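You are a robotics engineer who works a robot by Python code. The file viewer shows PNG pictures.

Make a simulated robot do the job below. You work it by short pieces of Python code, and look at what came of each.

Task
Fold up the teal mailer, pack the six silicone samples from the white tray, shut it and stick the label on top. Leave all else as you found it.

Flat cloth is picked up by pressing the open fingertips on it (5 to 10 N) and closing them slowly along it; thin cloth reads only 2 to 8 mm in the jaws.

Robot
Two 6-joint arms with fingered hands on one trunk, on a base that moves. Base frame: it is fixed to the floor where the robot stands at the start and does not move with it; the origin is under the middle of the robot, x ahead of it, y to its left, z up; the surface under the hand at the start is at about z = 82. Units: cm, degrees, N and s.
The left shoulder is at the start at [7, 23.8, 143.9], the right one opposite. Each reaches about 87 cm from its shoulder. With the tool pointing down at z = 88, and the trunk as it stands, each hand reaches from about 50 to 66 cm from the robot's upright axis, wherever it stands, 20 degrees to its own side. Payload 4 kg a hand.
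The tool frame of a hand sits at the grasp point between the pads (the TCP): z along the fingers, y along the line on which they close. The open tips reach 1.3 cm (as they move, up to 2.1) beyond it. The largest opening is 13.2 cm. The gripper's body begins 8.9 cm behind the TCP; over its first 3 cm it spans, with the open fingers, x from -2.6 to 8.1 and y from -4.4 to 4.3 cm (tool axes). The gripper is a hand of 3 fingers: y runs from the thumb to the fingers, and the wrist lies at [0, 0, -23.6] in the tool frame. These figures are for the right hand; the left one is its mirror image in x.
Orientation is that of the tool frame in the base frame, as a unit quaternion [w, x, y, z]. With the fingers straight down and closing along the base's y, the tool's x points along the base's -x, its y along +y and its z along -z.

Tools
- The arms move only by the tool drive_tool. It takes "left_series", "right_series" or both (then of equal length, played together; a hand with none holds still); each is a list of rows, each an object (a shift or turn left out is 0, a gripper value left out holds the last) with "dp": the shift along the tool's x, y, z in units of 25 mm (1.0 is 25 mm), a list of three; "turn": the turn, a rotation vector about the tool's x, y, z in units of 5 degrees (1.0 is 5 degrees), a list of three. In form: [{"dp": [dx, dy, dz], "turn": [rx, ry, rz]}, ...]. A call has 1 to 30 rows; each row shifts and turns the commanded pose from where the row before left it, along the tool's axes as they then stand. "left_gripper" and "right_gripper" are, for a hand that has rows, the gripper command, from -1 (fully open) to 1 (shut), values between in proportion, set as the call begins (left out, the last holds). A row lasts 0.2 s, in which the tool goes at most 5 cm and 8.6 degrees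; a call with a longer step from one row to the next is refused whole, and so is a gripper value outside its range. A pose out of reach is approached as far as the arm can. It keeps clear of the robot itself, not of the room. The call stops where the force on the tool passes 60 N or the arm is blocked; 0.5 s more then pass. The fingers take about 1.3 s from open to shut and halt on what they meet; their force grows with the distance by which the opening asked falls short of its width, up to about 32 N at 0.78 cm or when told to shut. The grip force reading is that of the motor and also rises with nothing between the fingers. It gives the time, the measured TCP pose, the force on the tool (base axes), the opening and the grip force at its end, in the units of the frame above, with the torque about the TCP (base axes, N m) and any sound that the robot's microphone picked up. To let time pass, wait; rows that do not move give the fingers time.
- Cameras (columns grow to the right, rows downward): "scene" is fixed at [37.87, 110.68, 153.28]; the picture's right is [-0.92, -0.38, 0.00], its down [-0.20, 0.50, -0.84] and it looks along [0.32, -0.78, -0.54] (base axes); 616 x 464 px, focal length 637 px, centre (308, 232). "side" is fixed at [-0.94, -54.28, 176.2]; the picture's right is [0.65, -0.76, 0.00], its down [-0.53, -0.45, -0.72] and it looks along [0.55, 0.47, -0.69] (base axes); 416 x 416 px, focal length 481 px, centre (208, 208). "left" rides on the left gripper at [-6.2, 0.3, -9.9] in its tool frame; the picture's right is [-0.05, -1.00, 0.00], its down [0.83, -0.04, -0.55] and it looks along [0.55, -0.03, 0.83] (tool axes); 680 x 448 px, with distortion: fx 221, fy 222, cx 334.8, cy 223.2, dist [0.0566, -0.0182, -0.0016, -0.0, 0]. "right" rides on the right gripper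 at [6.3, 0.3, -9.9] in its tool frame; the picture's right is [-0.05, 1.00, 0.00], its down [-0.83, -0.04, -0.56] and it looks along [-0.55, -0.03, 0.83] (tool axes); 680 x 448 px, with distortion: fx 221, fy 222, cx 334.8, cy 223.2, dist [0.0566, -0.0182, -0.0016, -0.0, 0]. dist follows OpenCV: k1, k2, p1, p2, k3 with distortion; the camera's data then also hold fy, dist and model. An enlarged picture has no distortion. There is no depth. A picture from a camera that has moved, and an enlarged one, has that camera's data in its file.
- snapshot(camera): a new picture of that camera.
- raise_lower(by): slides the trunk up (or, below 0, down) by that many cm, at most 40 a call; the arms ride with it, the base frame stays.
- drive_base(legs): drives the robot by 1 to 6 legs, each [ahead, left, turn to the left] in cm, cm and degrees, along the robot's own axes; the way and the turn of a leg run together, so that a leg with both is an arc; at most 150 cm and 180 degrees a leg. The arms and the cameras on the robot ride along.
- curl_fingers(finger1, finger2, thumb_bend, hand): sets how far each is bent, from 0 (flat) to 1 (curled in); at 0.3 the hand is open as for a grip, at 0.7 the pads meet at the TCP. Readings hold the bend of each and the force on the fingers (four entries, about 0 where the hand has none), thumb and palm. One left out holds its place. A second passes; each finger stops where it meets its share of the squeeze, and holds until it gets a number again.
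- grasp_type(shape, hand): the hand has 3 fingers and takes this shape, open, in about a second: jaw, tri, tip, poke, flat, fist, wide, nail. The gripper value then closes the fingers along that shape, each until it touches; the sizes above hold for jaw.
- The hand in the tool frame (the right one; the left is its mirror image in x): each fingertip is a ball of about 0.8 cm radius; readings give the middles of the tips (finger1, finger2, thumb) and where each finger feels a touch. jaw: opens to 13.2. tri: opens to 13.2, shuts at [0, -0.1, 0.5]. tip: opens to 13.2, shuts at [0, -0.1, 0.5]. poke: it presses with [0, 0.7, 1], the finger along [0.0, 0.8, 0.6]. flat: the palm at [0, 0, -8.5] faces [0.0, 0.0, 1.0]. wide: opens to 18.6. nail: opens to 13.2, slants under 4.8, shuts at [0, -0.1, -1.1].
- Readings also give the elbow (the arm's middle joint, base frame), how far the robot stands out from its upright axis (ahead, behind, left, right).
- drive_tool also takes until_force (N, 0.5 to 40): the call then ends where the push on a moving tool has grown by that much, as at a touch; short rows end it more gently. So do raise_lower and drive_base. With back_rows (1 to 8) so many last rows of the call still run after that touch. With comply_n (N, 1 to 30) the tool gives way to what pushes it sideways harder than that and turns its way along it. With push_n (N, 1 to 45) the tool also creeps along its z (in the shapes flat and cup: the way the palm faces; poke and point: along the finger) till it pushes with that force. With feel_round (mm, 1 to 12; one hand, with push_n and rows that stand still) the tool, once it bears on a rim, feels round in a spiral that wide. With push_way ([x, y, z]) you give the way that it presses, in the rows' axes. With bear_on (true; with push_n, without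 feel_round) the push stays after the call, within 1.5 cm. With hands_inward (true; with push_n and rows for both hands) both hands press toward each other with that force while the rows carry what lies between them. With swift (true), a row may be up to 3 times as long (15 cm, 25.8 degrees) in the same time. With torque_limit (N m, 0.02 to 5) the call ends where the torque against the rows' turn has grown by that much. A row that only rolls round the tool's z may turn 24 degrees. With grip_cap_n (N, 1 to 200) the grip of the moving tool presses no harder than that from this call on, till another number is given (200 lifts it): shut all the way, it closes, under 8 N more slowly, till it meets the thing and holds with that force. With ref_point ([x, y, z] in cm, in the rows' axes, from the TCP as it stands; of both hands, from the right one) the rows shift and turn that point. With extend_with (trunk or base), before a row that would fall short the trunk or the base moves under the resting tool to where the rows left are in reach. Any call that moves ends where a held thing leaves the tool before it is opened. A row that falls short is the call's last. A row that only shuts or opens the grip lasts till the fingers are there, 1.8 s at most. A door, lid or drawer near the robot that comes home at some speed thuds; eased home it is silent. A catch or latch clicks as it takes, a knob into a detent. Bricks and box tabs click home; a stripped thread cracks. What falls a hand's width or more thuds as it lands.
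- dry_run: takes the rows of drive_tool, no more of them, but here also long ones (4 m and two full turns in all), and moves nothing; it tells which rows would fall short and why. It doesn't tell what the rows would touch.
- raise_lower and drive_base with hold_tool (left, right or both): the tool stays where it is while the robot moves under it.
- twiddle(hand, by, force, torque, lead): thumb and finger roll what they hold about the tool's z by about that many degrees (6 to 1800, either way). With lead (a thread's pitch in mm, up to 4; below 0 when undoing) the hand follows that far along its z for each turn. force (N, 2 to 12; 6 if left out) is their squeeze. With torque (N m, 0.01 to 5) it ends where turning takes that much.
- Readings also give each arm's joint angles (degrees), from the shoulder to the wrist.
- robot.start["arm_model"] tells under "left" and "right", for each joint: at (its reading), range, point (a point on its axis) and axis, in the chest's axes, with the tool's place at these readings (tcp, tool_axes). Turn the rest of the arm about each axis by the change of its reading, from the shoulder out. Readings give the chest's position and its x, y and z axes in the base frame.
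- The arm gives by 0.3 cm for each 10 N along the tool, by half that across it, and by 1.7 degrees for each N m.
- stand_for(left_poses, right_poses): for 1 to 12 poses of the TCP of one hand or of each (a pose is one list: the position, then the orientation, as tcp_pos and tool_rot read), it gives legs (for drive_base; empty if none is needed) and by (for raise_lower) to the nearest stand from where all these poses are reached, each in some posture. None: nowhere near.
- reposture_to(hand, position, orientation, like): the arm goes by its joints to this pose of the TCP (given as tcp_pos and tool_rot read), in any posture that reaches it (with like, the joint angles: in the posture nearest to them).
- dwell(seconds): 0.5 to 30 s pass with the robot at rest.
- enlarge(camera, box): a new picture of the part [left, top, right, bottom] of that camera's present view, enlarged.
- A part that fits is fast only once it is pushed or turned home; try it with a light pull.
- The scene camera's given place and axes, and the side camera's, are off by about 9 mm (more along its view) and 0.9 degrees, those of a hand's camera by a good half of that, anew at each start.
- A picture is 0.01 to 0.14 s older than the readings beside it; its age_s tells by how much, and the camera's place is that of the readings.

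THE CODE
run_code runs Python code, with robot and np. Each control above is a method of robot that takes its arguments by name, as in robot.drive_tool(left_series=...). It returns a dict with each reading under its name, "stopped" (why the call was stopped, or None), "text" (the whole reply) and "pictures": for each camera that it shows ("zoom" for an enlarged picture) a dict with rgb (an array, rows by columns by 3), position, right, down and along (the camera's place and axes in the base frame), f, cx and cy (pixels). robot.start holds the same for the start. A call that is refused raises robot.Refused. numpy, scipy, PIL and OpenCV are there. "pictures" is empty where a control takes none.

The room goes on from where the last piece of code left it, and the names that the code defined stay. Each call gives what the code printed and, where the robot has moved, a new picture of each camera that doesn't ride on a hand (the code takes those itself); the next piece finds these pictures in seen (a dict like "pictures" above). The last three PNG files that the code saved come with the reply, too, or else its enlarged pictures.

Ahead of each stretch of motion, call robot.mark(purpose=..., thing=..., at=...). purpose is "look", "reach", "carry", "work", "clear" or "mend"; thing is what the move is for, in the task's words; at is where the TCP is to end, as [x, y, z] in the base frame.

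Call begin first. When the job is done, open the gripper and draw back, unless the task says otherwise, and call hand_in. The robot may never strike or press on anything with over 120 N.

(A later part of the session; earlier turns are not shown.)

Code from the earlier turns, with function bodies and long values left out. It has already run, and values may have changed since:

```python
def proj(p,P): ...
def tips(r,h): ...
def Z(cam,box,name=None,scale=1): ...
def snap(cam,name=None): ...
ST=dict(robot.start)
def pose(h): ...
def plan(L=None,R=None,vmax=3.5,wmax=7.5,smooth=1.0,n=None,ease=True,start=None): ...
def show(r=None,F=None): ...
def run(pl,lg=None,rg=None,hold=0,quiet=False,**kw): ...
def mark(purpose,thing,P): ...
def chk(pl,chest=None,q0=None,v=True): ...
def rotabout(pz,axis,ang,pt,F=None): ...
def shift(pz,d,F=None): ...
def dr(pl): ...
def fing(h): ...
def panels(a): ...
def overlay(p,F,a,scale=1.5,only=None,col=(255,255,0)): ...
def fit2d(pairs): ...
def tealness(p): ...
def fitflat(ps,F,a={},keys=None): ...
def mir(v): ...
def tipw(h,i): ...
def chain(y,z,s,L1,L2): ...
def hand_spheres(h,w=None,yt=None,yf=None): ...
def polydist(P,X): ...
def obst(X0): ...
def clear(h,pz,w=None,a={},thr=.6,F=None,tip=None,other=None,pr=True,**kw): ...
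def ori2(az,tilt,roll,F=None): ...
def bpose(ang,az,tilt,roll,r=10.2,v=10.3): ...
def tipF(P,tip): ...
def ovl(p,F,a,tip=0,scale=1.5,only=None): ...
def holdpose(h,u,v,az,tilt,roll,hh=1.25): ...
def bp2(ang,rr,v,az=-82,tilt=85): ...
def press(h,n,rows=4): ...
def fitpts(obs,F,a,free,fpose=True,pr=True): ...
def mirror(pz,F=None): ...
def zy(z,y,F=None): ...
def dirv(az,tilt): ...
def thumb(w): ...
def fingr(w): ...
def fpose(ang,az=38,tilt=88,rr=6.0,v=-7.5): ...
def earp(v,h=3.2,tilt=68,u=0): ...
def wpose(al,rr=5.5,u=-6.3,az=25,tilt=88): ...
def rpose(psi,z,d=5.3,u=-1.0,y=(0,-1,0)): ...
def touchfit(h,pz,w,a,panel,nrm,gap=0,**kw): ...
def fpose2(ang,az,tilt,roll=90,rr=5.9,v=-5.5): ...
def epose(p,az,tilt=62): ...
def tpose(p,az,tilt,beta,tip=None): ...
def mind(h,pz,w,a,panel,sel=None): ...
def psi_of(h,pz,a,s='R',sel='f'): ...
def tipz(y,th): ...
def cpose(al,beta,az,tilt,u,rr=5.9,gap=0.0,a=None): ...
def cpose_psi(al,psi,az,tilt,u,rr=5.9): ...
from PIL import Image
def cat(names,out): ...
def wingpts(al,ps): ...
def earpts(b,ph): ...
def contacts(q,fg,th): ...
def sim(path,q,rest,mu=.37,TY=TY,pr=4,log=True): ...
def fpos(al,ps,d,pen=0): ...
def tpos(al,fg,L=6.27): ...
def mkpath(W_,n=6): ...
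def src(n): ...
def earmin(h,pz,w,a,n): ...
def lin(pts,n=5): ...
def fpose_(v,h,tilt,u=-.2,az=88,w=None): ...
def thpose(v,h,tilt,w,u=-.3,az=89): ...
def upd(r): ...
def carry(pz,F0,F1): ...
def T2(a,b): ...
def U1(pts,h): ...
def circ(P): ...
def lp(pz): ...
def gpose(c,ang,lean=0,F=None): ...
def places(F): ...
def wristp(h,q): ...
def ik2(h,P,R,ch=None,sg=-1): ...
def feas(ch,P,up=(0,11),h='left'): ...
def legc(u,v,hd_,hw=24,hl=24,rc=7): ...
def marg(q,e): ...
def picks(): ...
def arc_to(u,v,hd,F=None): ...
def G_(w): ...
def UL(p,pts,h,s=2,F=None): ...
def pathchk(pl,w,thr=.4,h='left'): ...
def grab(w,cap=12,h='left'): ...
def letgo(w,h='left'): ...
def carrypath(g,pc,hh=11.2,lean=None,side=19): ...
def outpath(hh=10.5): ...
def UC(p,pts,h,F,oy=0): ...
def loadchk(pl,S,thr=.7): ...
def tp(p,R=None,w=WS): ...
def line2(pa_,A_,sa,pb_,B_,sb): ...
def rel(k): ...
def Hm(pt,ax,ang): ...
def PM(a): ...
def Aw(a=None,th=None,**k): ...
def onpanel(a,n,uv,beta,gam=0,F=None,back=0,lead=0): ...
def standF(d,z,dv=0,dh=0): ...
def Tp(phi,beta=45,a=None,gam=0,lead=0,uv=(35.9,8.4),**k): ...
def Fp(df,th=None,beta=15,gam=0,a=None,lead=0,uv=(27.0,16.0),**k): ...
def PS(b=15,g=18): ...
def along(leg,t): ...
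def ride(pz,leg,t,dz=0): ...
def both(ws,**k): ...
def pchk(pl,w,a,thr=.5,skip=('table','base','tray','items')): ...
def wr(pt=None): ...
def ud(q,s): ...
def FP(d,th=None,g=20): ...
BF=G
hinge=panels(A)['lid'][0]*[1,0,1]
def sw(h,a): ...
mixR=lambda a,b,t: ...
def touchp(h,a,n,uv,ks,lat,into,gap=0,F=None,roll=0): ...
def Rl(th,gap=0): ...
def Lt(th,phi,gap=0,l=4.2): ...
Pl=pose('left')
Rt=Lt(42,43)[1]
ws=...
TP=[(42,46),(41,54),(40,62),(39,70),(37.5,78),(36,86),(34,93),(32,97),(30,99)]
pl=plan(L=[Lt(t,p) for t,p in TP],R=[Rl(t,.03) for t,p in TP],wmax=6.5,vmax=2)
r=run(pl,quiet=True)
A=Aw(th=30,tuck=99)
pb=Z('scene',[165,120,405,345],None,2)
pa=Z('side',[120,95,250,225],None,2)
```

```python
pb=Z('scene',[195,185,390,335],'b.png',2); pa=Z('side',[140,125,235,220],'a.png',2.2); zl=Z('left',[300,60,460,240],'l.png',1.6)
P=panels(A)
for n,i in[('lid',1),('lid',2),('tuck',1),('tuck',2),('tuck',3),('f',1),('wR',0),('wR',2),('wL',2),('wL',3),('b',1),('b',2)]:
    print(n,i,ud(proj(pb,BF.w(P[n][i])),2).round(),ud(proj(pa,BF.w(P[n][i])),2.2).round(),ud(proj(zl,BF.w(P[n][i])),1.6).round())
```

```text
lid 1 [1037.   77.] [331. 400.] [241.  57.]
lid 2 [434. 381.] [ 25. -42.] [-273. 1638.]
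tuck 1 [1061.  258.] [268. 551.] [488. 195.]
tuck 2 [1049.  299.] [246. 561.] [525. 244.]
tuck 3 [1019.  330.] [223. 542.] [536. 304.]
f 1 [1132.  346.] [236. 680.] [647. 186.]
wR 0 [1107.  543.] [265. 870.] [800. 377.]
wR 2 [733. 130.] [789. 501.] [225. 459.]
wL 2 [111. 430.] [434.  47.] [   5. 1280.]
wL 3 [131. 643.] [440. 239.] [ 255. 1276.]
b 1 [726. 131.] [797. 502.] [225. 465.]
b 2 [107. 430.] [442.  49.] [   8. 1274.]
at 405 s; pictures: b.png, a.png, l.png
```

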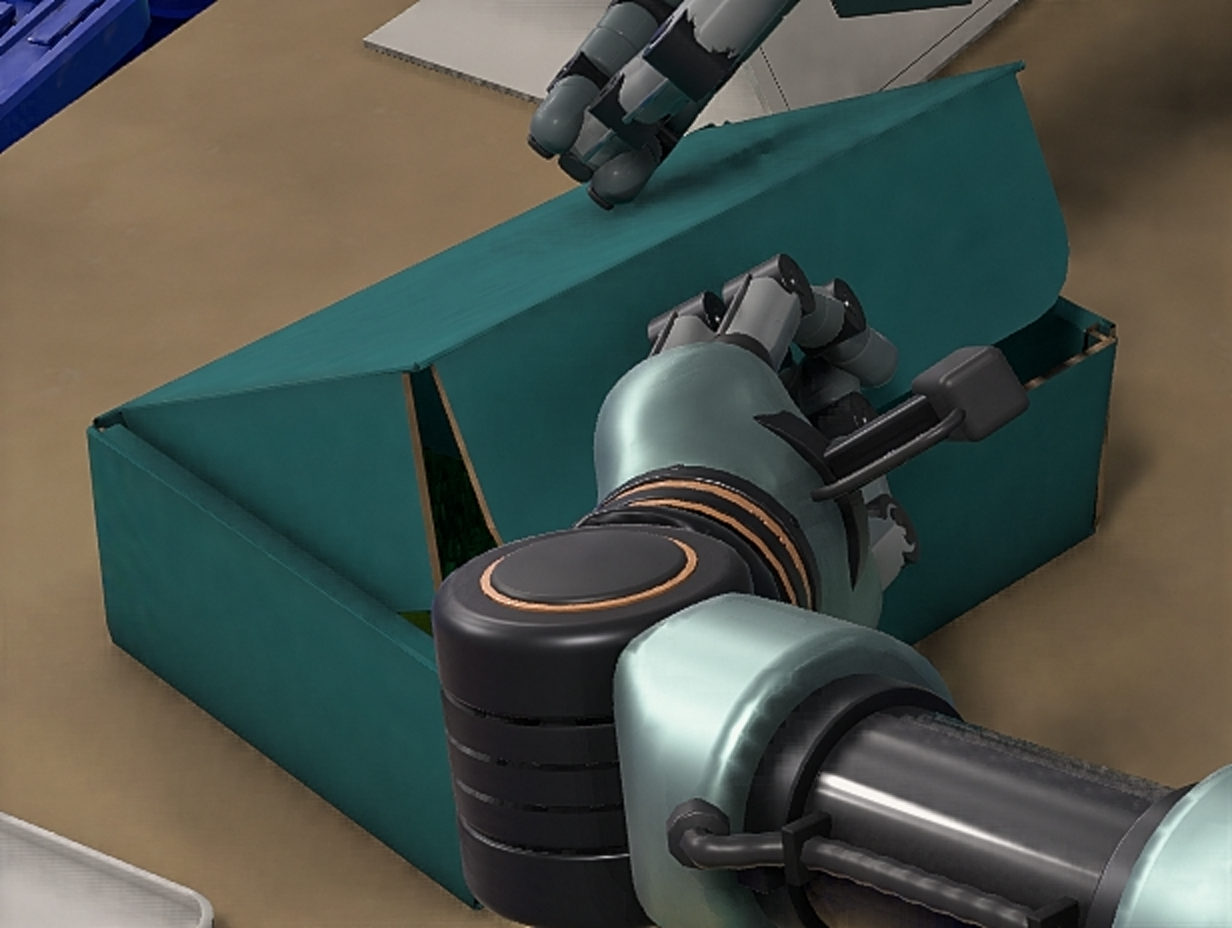

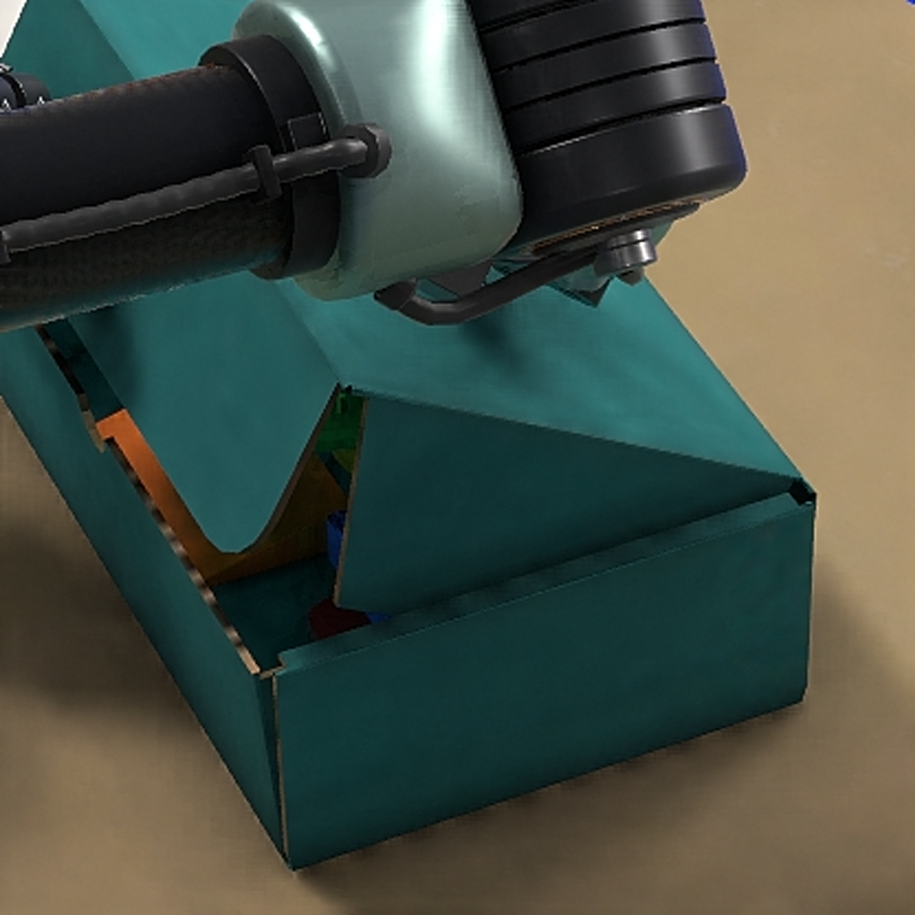

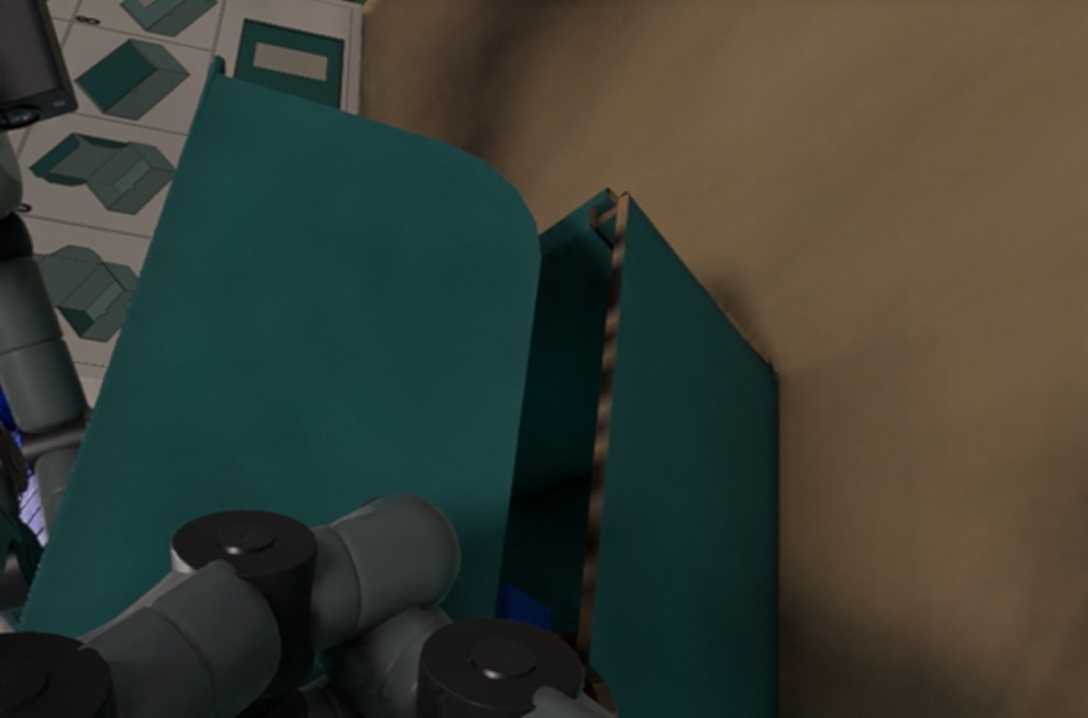

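```python
obs=[(pb,2,'lid',1,1021,66),(pb,2,'lid',2,417,367),(pb,2,'tuck',1,1067,257),(pb,2,'tuck',2,1057,300),(pb,2,'tuck',3,1027,325),(pb,2,'f',1,1115,339),(pb,2,'wR',0,1094,532),(pb,2,'wL',2,93,430),(pb,2,'wL',3,116,642),(pb,2,'b',2,97,422),
(pa,2.2,'lid',1,346,389),(pa,2.2,'tuck',1,264,538),(pa,2.2,'tuck',2,238,551),(pa,2.2,'tuck',3,214,541),(pa,2.2,'f',1,256,675),(pa,2.2,'wR',0,293,866),(pa,2.2,'wR',2,813,502),(pa,2.2,'b',1,809,496),
(zl,1.6,'lid',1,218,62),(zl,1.6,'f',1,626,194),(zl,1.6,'tuck',3,541,250),(zl,1.6,'tuck',2,518,190),(zl,1.6,'tuck',1,475,152),(zl,1.6,'wR',0,776,368)]
G,aa=fitpts(obs,BF,A,['f','b','lid','tuck']); print(BF.l(G.c),'theta',180-aa['b']-aa['lid'])
P=panels(aa); print('tuck tip',P['tuck'][3].round(2),'front top',P['f'][1].round(2),'hinge',P['lid'][0].round(2))
print(G.l(tips(ST,'left')).round(2),G.l(tips(ST,'right')).round(2))
```

```text
centre [10.28  3.82] dth -16.15 {'f': 84.0, 'b': 88.1, 'lid': 61.1, 'tuck': 91.9} res [  5.  -2.   8.   0.   1. -12.   2. -14.   4.  -8.   5.  -2.  -2.   1.   6.  -9.   4.  -8.   4.   3.   3.   1.  -2.   3.  -2.  -1.  -3.  -9.  -0.
   2.  -5.  -2.  -3.  -7.   1.   1.   0.   4.  -0.   4. -10.  24.   0.  25.   2.  19.  -2.  17.]
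[ 0.62 -0.04  0.  ] theta 30.803580648734474
tuck tip [-8.47 -8.6   9.81] front top [ -8.83 -12.3    7.59] hinge [  8.35 -11.45   7.63]
[[-10.03  -0.15  13.01]
 [ -8.52   1.17  11.69]
 [ -9.35   0.69  12.4 ]] [[ 3.76 -1.07 13.98]
 [ 2.05 -2.11 12.53]
 [ 2.93 -1.99 13.29]]
at 405 s; pictures: none, as the robot has not moved
```

```python
BF=G; A.update(f=84.5,b=88,lid=61.2,tuck=92); hinge=panels(A)['lid'][0]*[1,0,1]
def Rl(th,gap=0,s=7.8): return touchp('right',Aw(th=th),'lid',(15.75+s,-2.2),.56-.004*(40-th),.72,.46+.002*(40-th),gap)
print(BF.l(Rl(30.8,.08)[0]),BF.l(pose('right')[0]),BF.l(Lt(30.8,92,.03,5.1)[0]),BF.l(pose('left')[0]))
TP=[(30.3,96,5.05),(29,99.5,5.0),(27,101,4.9)]
pl=plan(L=[Lt(t,p,0,l) for t,p,l in TP],R=[Rl(t,.03) for t,p,l in TP],wmax=4,vmax=.8); chk(pl)
r=run(pl,quiet=True); print(r['stopped']); wr(hinge)
A=Aw(th=27,tuck=101)
zl=Z('left',[300,60,460,240],None,1.3); Image.fromarray(np.array(ovl(zl,BF,A,scale=1.3))).save('l.png')
pb=Z('scene',[195,185,390,335],None,2); Image.fromarray(np.array(ovl(pb,BF,A,scale=1.6))).save('b.png')
pa=Z('side',[140,125,235,220],None,2); Image.fromarray(np.array(ovl(pa,BF,A,scale=2))).save('a.png')
```

```text
[ 2.34 -1.63 13.87] [ 2.83 -1.88 13.44] [-9.86  0.63 12.16] [-9.5   0.73 12.38]
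left rows 5 bad [] rollmargin 4.3 maxstep 6 end [ -5.  -5.  72.  87. -53. -78.] min [ -6.  -5.  72.  77. -55. -78.] max [ -5.  -5.  79.  87. -53. -63.]
right rows 5 bad [] rollmargin 5.2 maxstep 2 end [ 24.  -6.  61.  42. -71.  40.] min [ 24.  -6.  57.  42. -73.  40.] max [ 27.  -6.  61.  42. -71.  43.]
None
l F[-2.8 -1.   0.6] M[ 0.02  0.02 -0.06] w0.03 ff[0. 0. 0.]
r F[-0.  -0.4  1.1] M[ 0.03 -0.02 -0.03] w0.0 ff[0. 0. 0.] 
  sum F [-2.9 -1.4  1.7] M [0.09 0.1  0.13]
at 409 s; pictures: scene, side, l.png, b.png, a.png
```

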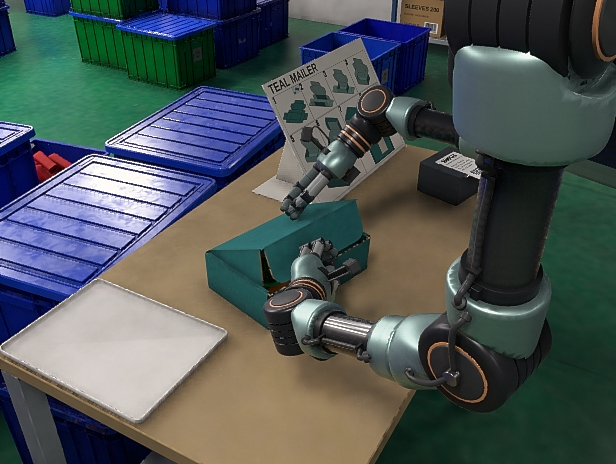

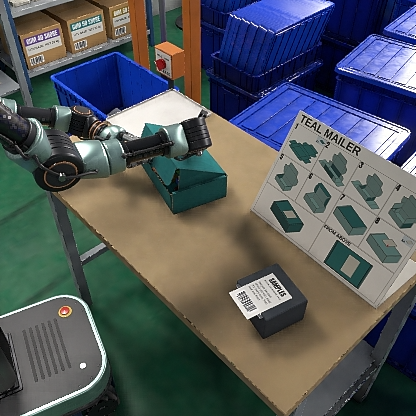

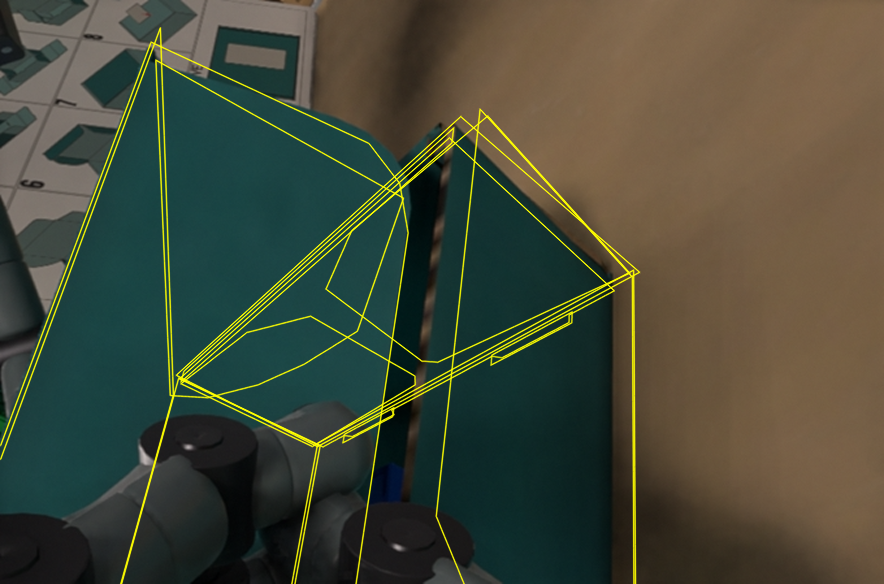

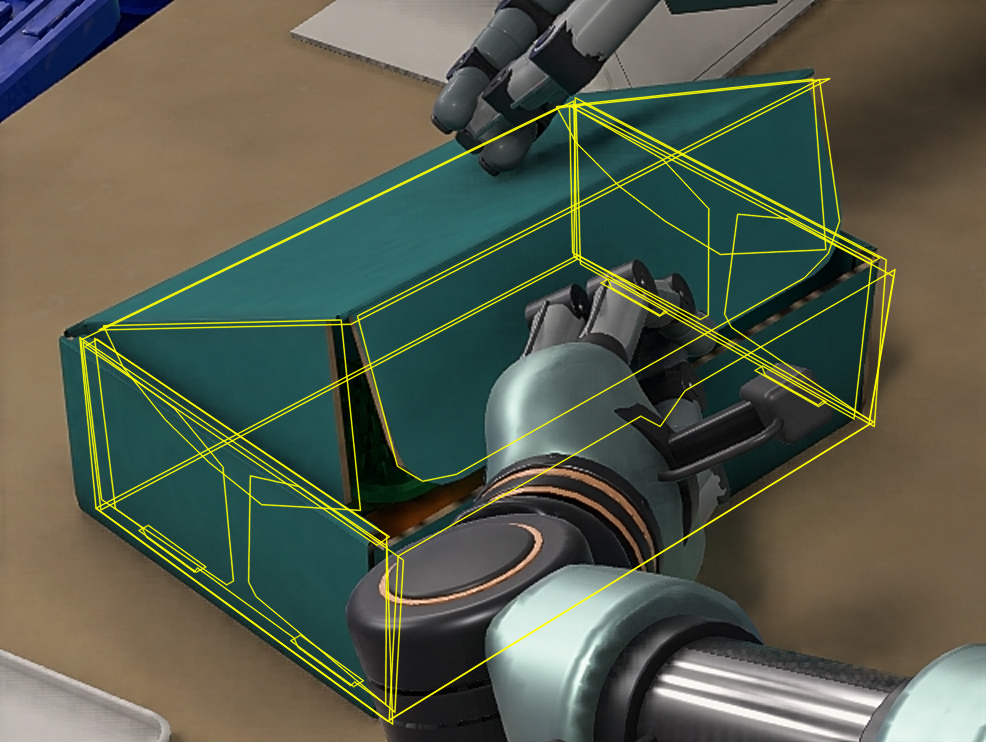

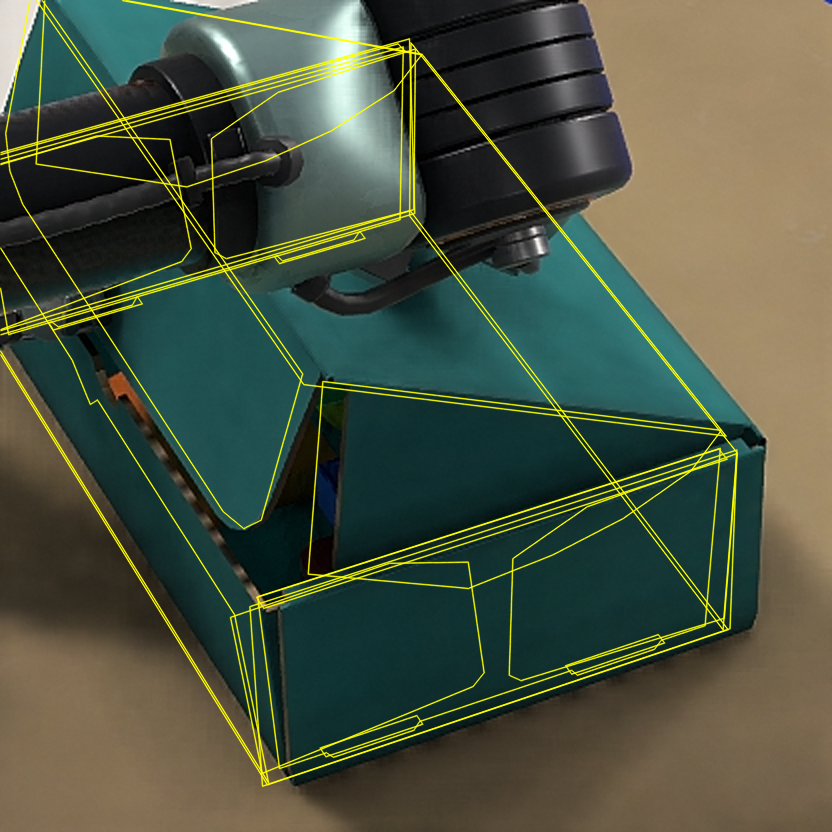

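```python
pb=Z('scene',[190,185,385,335],'b.png',2); pa=Z('side',[140,125,235,220],'a.png',2.2); zl=Z('left',[300,60,460,240],'l.png',1.6)
print(BF.l(tips(ST,'left')).round(2),BF.l(tips(ST,'right')).round(2))
```

```text
[[-9.92 -0.39 11.02]
 [-8.29  0.93  9.83]
 [-9.18  0.44 10.46]] [[ 2.72 -0.82 14.13]
 [ 1.1  -1.88 12.59]
 [ 1.94 -1.75 13.39]]
at 412 s; pictures: b.png, a.png, l.png
```

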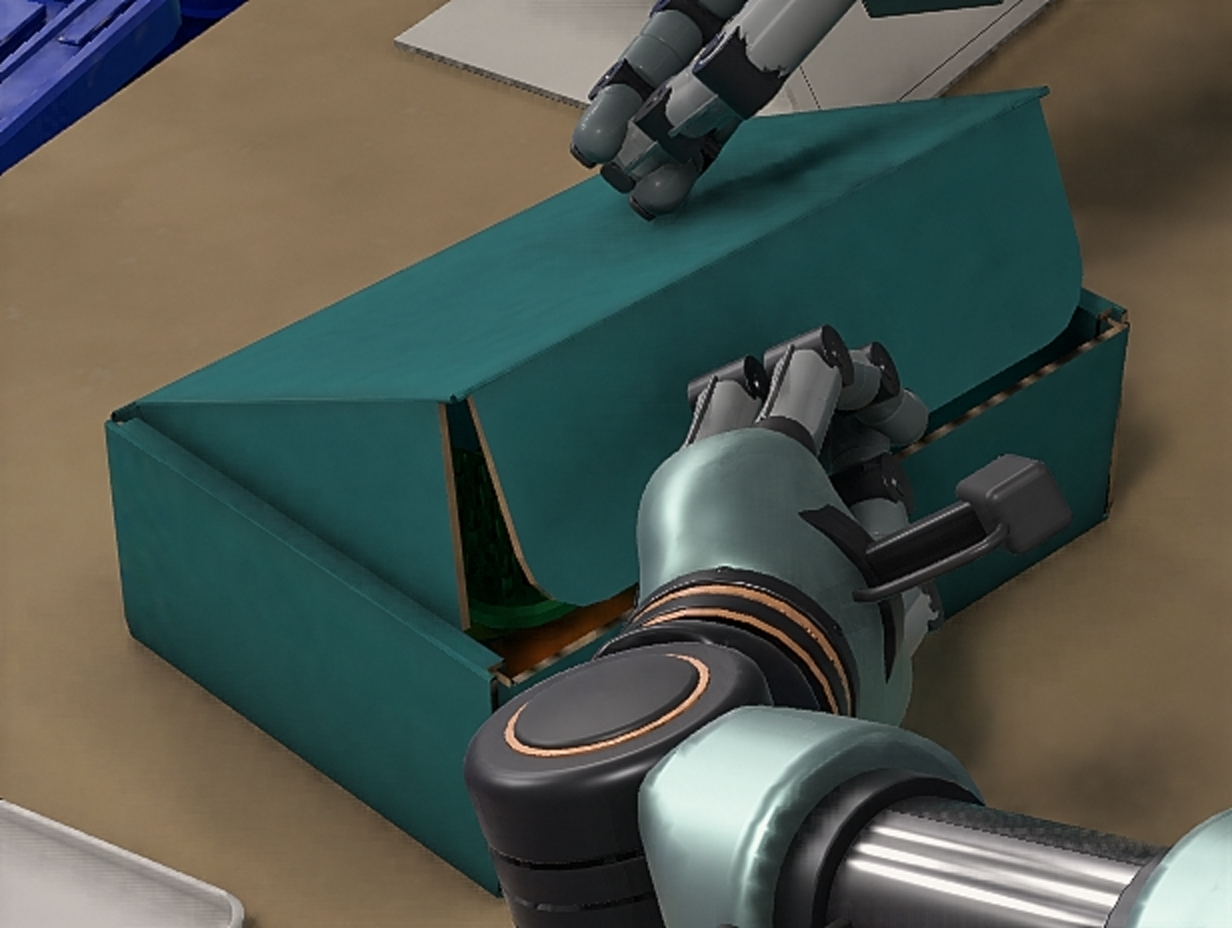

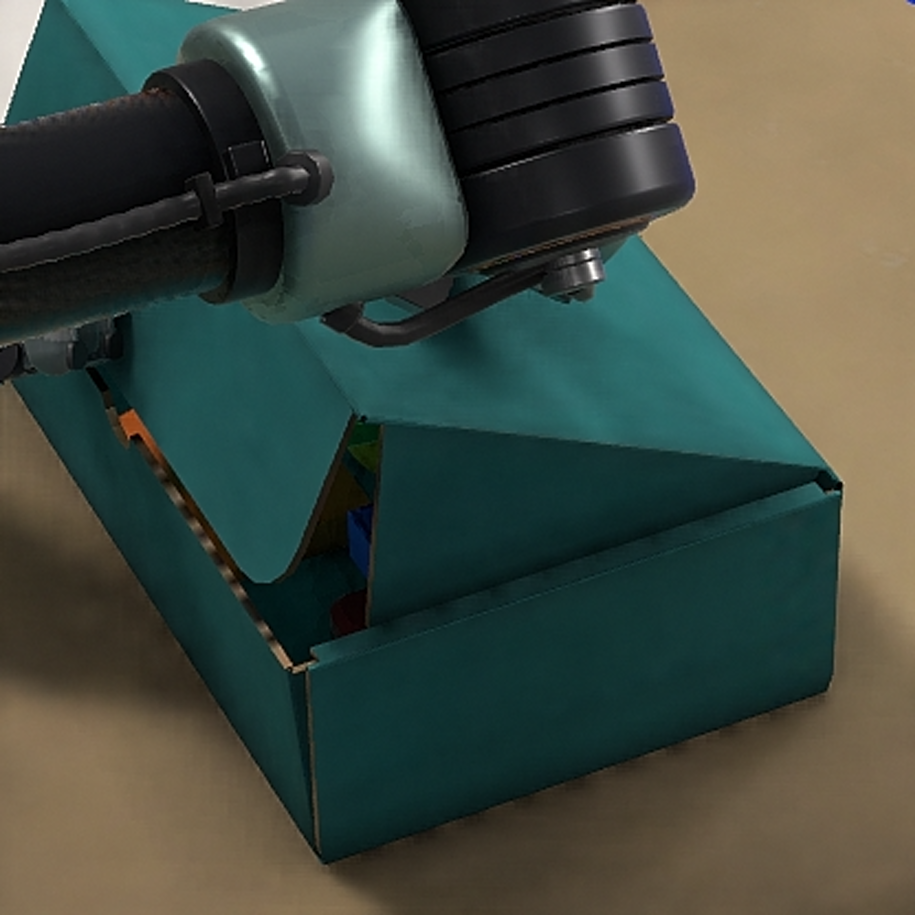

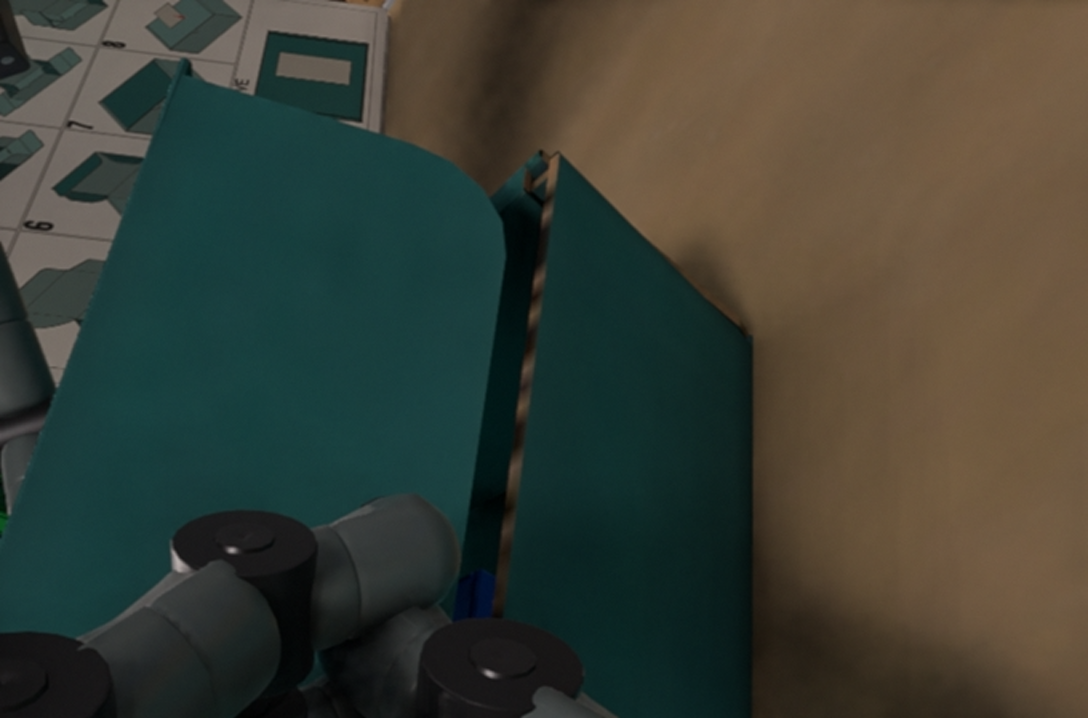

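```python
obs=[(pb,2,'lid',1,1045,91),(pb,2,'lid',2,453,399),(pb,2,'tuck',1,1081,275),(pb,2,'tuck',2,1072,315),(pb,2,'tuck',3,1046,343),(pb,2,'tuck',4,590,605),(pb,2,'tuck',5,553,603),(pb,2,'tuck',6,532,583),(pb,2,'f',1,1126,326),(pb,2,'f',5,509,686),(pb,2,'wR',0,1107,516),(pb,2,'wL',2,111,423),(pb,2,'wL',3,134,635),(pb,2,'wL',0,500,892),(pb,2,'b',2,115,415),
(pa,2.2,'lid',1,361,417),(pa,2.2,'tuck',1,291,566),(pa,2.2,'tuck',2,264,583),(pa,2.2,'tuck',3,242,573),(pa,2.2,'f',1,289,670),(pa,2.2,'wR',0,324,861),(pa,2.2,'wR',2,839,492),(pa,2.2,'b',1,836,486),
(zl,1.6,'lid',1,186,64),(zl,1.6,'f',1,555,155),(zl,1.6,'tuck',3,505,250),(zl,1.6,'tuck',2,480,185),(zl,1.6,'tuck',1,430,150),(zl,1.6,'wR',0,750,335)]
G,aa=fitpts(obs,BF,A,['f','b','lid','tuck']); print(BF.l(G.c),'theta',180-aa['b']-aa['lid'])
P=panels(aa); print('tuck tip',P['tuck'][3].round(2),'front top',P['f'][1].round(2),'hinge',P['lid'][0].round(2),'crease',P['lid'][1].round(2))
print(G.l(tips(ST,'left')).round(2),G.l(tips(ST,'right')).round(2))
for h,n in(('left','tuck'),('right','lid')): print(h,polydist(P[n],G.l(tips(ST,h))).round(2))
```

```text
centre [11.1   3.58] dth -15.75 {'f': 84.2, 'b': 88.5, 'lid': 65.0, 'tuck': 91.6} res [  3.   1.   2.  -0.   1.  -4.  -0.  -3.  -2.   0.  22. -14.  15.  -4.   1.  -3.   2.  -2.   3.  -5.  -5.   3.   2. -12.  -0. -11.   5.  -2.   1.
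   0.   1.   2.  -4.   3.  -1.  -4.  -4. -13.  -0.  -2.  -5.  -5.  -1.  -8.   0.   2.  -1.   3.   2.   5.  -4.  20.   9.  26.  18.  18.   1.  15.]
[ 0.85 -0.01  0.  ] theta 26.440463106894228
tuck tip [-8.68 -8.6   8.54] front top [ -8.81 -12.3    7.59] hinge [  8.3  -11.45   7.63] crease [ -5.94 -11.45  14.71]
[[-10.77  -0.3   11.02]
 [ -9.14   1.     9.83]
 [-10.03   0.52  10.46]] [[ 1.87 -0.83 14.13]
 [ 0.23 -1.87 12.59]
 [ 1.08 -1.75 13.39]]
left [2.94 0.96 2.03]
right [2.96 0.85 1.94]
at 412 s; pictures: none, as the robot has not moved
```

```python
BF=G; A.update(f=84.3,b=88.4,lid=65.1,tuck=92); hinge=panels(A)['lid'][0]*[1,0,1]
PL0=pose('left'); PR0=pose('right'); tl=BF.l(tips(ST,'left'))[1]
def uL(th,phi,h):
    P=panels(Aw(th=th,tuck=phi))['tuck']; c=P[0][[0,2]]; t=P[3][[0,2]]-c; t/=np.linalg.norm(t); n=np.array([t[1],-t[0]]); n*=np.sign(-n[0]); l=(h-c[1]-.95*n[1])/t[1]; return c[0]+l*t[0]+.95*n[0],l,P[3][[0,2]].round(2)
for th,phi in((26.5,92),(26.3,101),(24,101),(22,101),(20,101)): print(th,phi,uL(th,phi,tl[2]))
du=uL(26.2,101,tl[2])[0]-tl[0]; print(du)
pl=plan(L=[shift(PL0,[du,0,.05])],R=[shift(rotabout(PR0,[0,-1,0],.8,hinge),[-.08,0,0])],vmax=.35); r=run(pl,quiet=True); wr(hinge)
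A=Aw(th=26,tuck=101)
zl=Z('left',[300,60,460,240],None,1.3); Image.fromarray(np.array(ovl(zl,BF,A,scale=1.3))).save('l.png')
pb=Z('scene',[190,185,385,335],None,2); Image.fromarray(np.array(ovl(pb,BF,A,scale=2))).save('b.png')
pa=Z('side',[140,125,235,220],None,2); Image.fromarray(np.array(ovl(pa,BF,A,scale=2.2))).save('a.png')
```

```text
26.5 92 (np.float64(-9.070726347379978), np.float64(5.859770842652008), array([-8.62,  8.54]))
26.3 101 (np.float64(-8.121847946823092), np.float64(5.3436466987493345), array([-7.6 ,  8.13]))
24 101 (np.float64(-8.04032120484119), np.float64(4.662962485839619), array([-7.61,  7.49]))
22 101 (np.float64(-7.992615659475603), np.float64(4.0784959781196735), array([-7.59,  6.93]))
20 101 (np.float64(-7.965854714664568), np.float64(3.4993018247040606), array([-7.55,  6.37]))
1.020777714790846
l F[-4.7  0.2 -0.7] M[-0.    0.03  0.  ] w0.03 ff[0. 0. 0.]
r F[ 3.6 -0.8  4.1] M[-0.   -0.02 -0.06] w0.0 ff[0. 0. 0.] 
  sum F [-1.2 -0.6  3.4] M [-0.03  0.27  0.05]
at 417 s; pictures: scene, side, l.png, b.png, a.png
```

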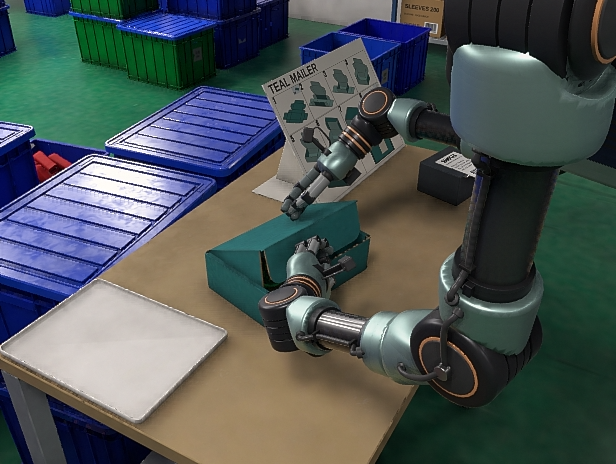

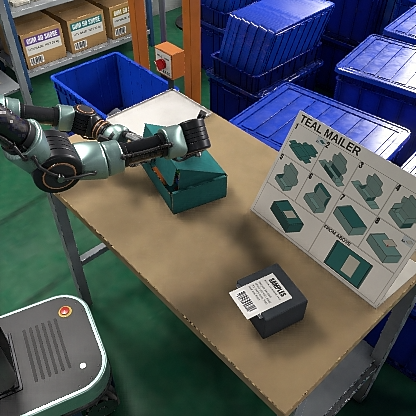

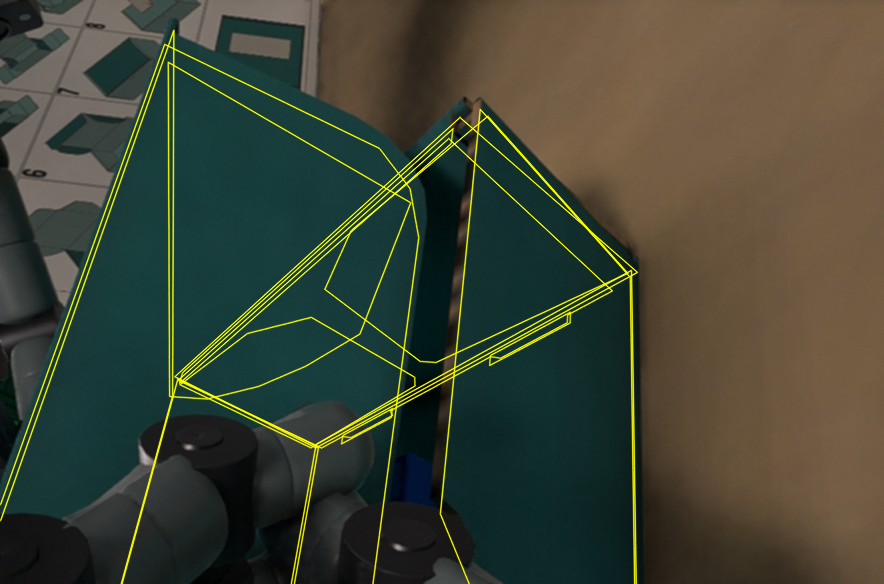

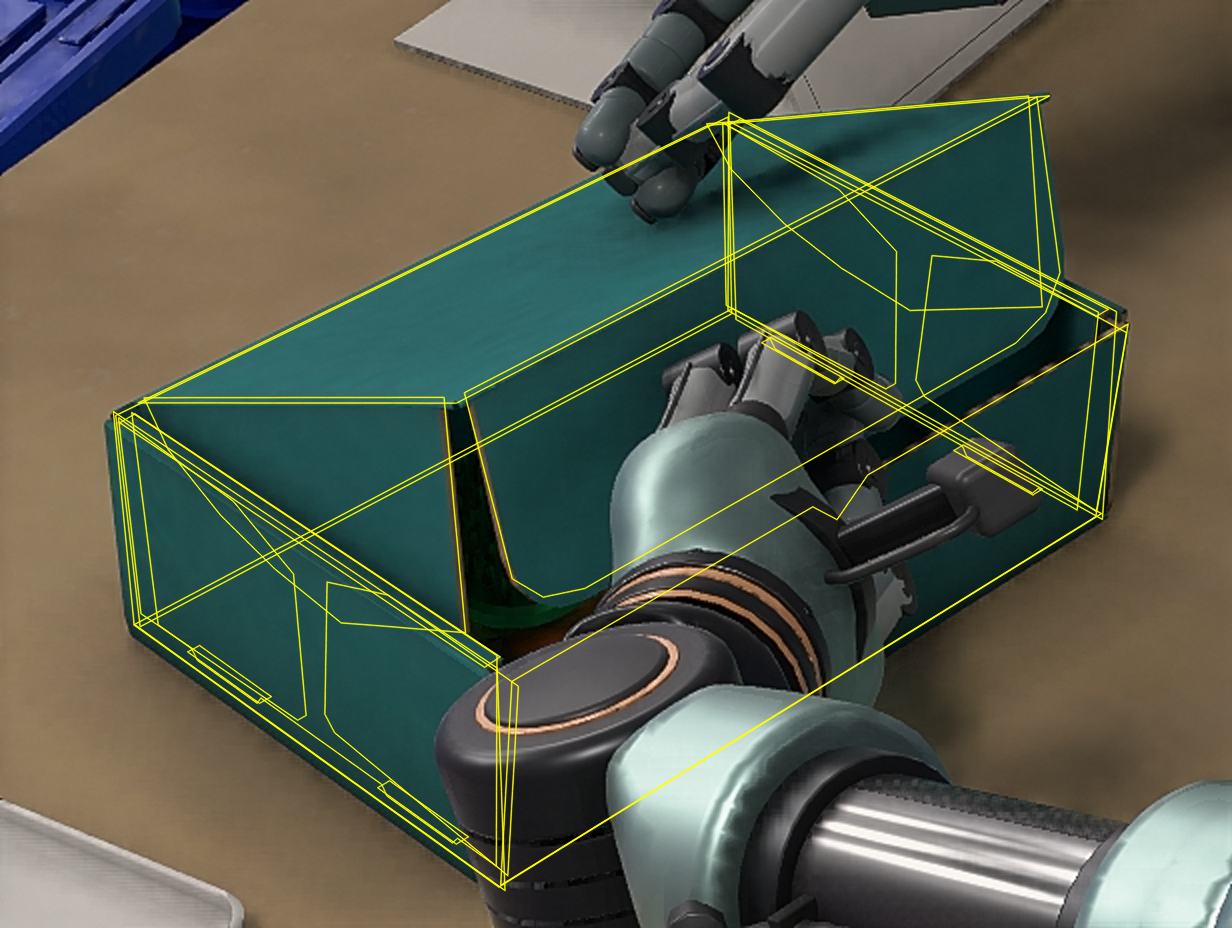

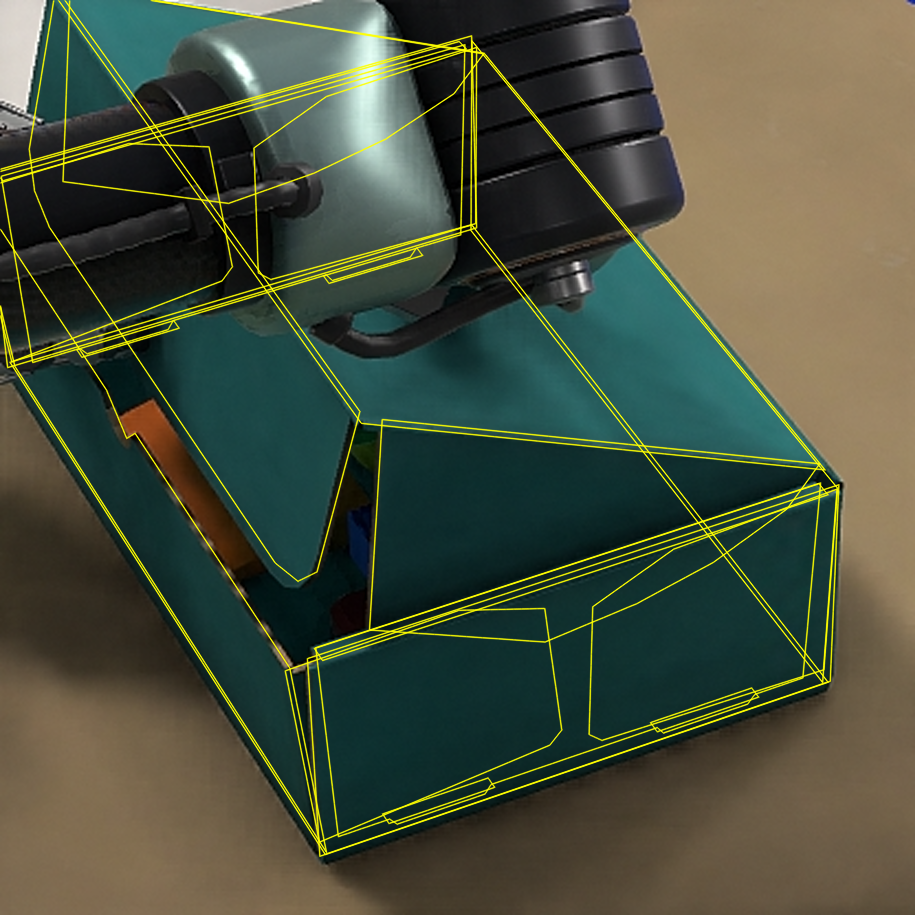

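```python
PL0=pose('left'); PR0=pose('right')
mark('work','lid of the teal mailer',rotabout(PR0,[0,-1,0],27,hinge)[0])
pl=plan(L=[shift(PL0,[0,0,-.45])],R=[rotabout(PR0,[0,-1,0],3.5,hinge),rotabout(PR0,[0,-1,0],7,hinge)],vmax=.4,wmax=2.2); r=run(pl,quiet=True); wr(hinge)
A=Aw(th=19,tuck=100)
zl=Z('left',[300,60,460,240],'l.png',1.3)
pb=Z('scene',[190,185,385,335],None,2); Image.fromarray(np.array(ovl(pb,BF,A,scale=1.6))).save('b.png')
pa=Z('side',[140,125,235,220],'a.png',2)
```

```text
l F[-4.9 -0.9 -0.7] M[-0.01  0.05  0.03] w0.03 ff[0. 2. 0.]
r F[3.7 0.7 4.4] M[ 0.04 -0.   -0.03] w0.0 ff[0. 0. 0.] 
  sum F [-1.2 -0.2  3.7] M [-0.06  0.35  0.19]
at 419 s; pictures: scene, side, l.png, b.png, a.png
```

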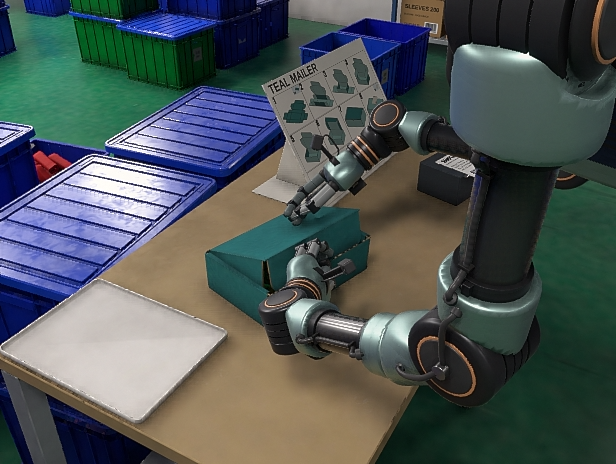

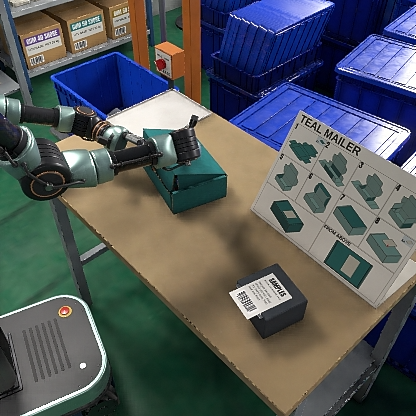

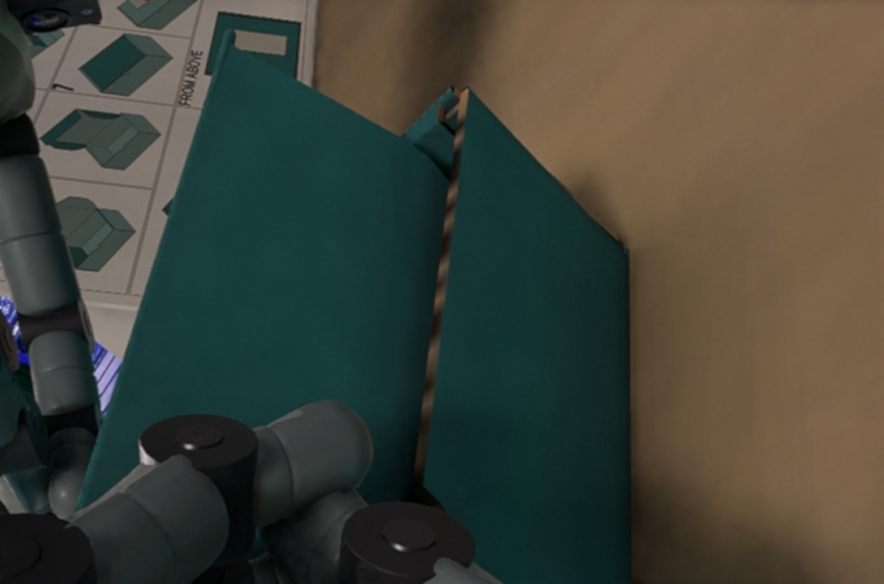

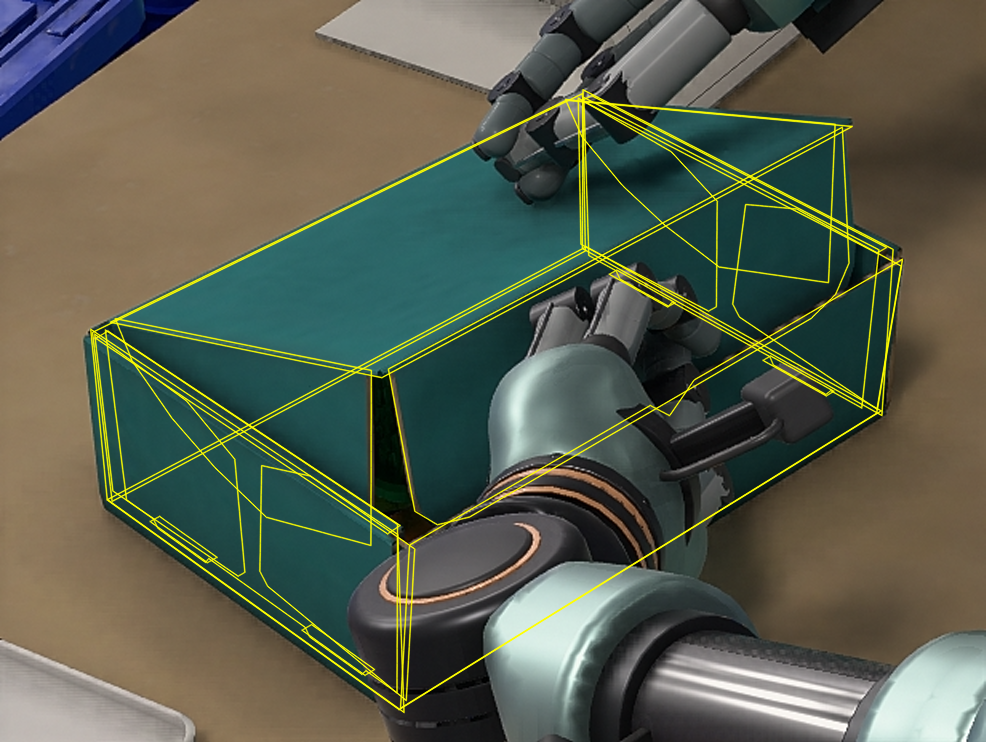

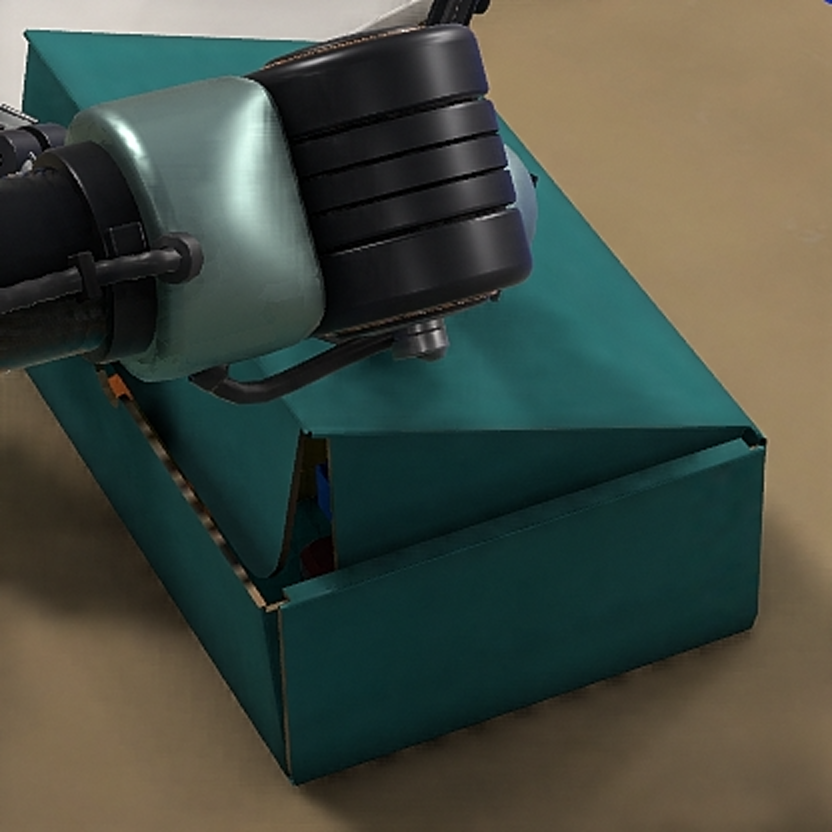

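```python
PL0=pose('left'); PR0=pose('right')
Lpark=(BF.w([-12,16,19]),zy([.45,-.45,-.77],[.7,.7,0]))
pl=plan(L=[shift(PL0,[-2.5,.5,.5]),(BF.w([-13.5,7,14]),mixR(PL0[1],Lpark[1],.35)),Lpark],R=[rotabout(PR0,[0,-1,0],a,hinge) for a in np.linspace(2,20.5,8)],vmax=2.2,wmax=6,smooth=.8); chk(pl)
n=len(pl['left']); pchk({'left':pl['left']},0,lambda i:Aw(th=19-20*(i+1)/n,tuck=90),thr=.5)
mark('work','lid of the teal mailer',pl['right'][-1][0])
r=run(pl,hold=3,quiet=True); print(r['stopped']); wr(hinge); print(BF.R.T@ST['right_mean force'],BF.l(tips(ST,'right')).round(2))
A=Aw(th=-1,tuck=86)
pL=snap('left','l.png')
pb=Z('scene',[190,185,385,335],'b.png',2); pa=Z('side',[140,125,235,220],'a.png',2)
```

```text
left rows 15 bad [] rollmargin 5.1 maxstep 12 end [-10.   8. 118.  33. -77.  50.] min [-19.  -4.  70.  33. -77. -79.] max [ -4.   8. 118.  88. -49.  50.]
right rows 15 bad [] rollmargin 3.1 maxstep 3 end [ 10.  -6.  64.  60. -49.   2.] min [ 10.  -6.  64.  45. -65.   2.] max [ 18.  -6.  67.  60. -49.  32.]
    left 0 {'tuck': ('f2tip', 0.4)}
None
l F[ 0.  -0.5 -0.4] M[ 0.01 -0.01 -0.01] w0.03 ff[0. 0. 0.]
r F[-0.4 -0.2  5.4] M[0.02 0.02 0.02] w0.0 ff[0. 0. 0.] 
  sum F [-0.4 -0.7  5. ] M [-0.05  0.44  0.13]
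[-0.32  0.18  4.78] [[-0.49 -0.95 10.35]
 [-1.25 -1.82  8.24]
 [-1.05 -1.53  9.37]]
at 424 s; pictures: scene, side, l.png, b.png, a.png
```

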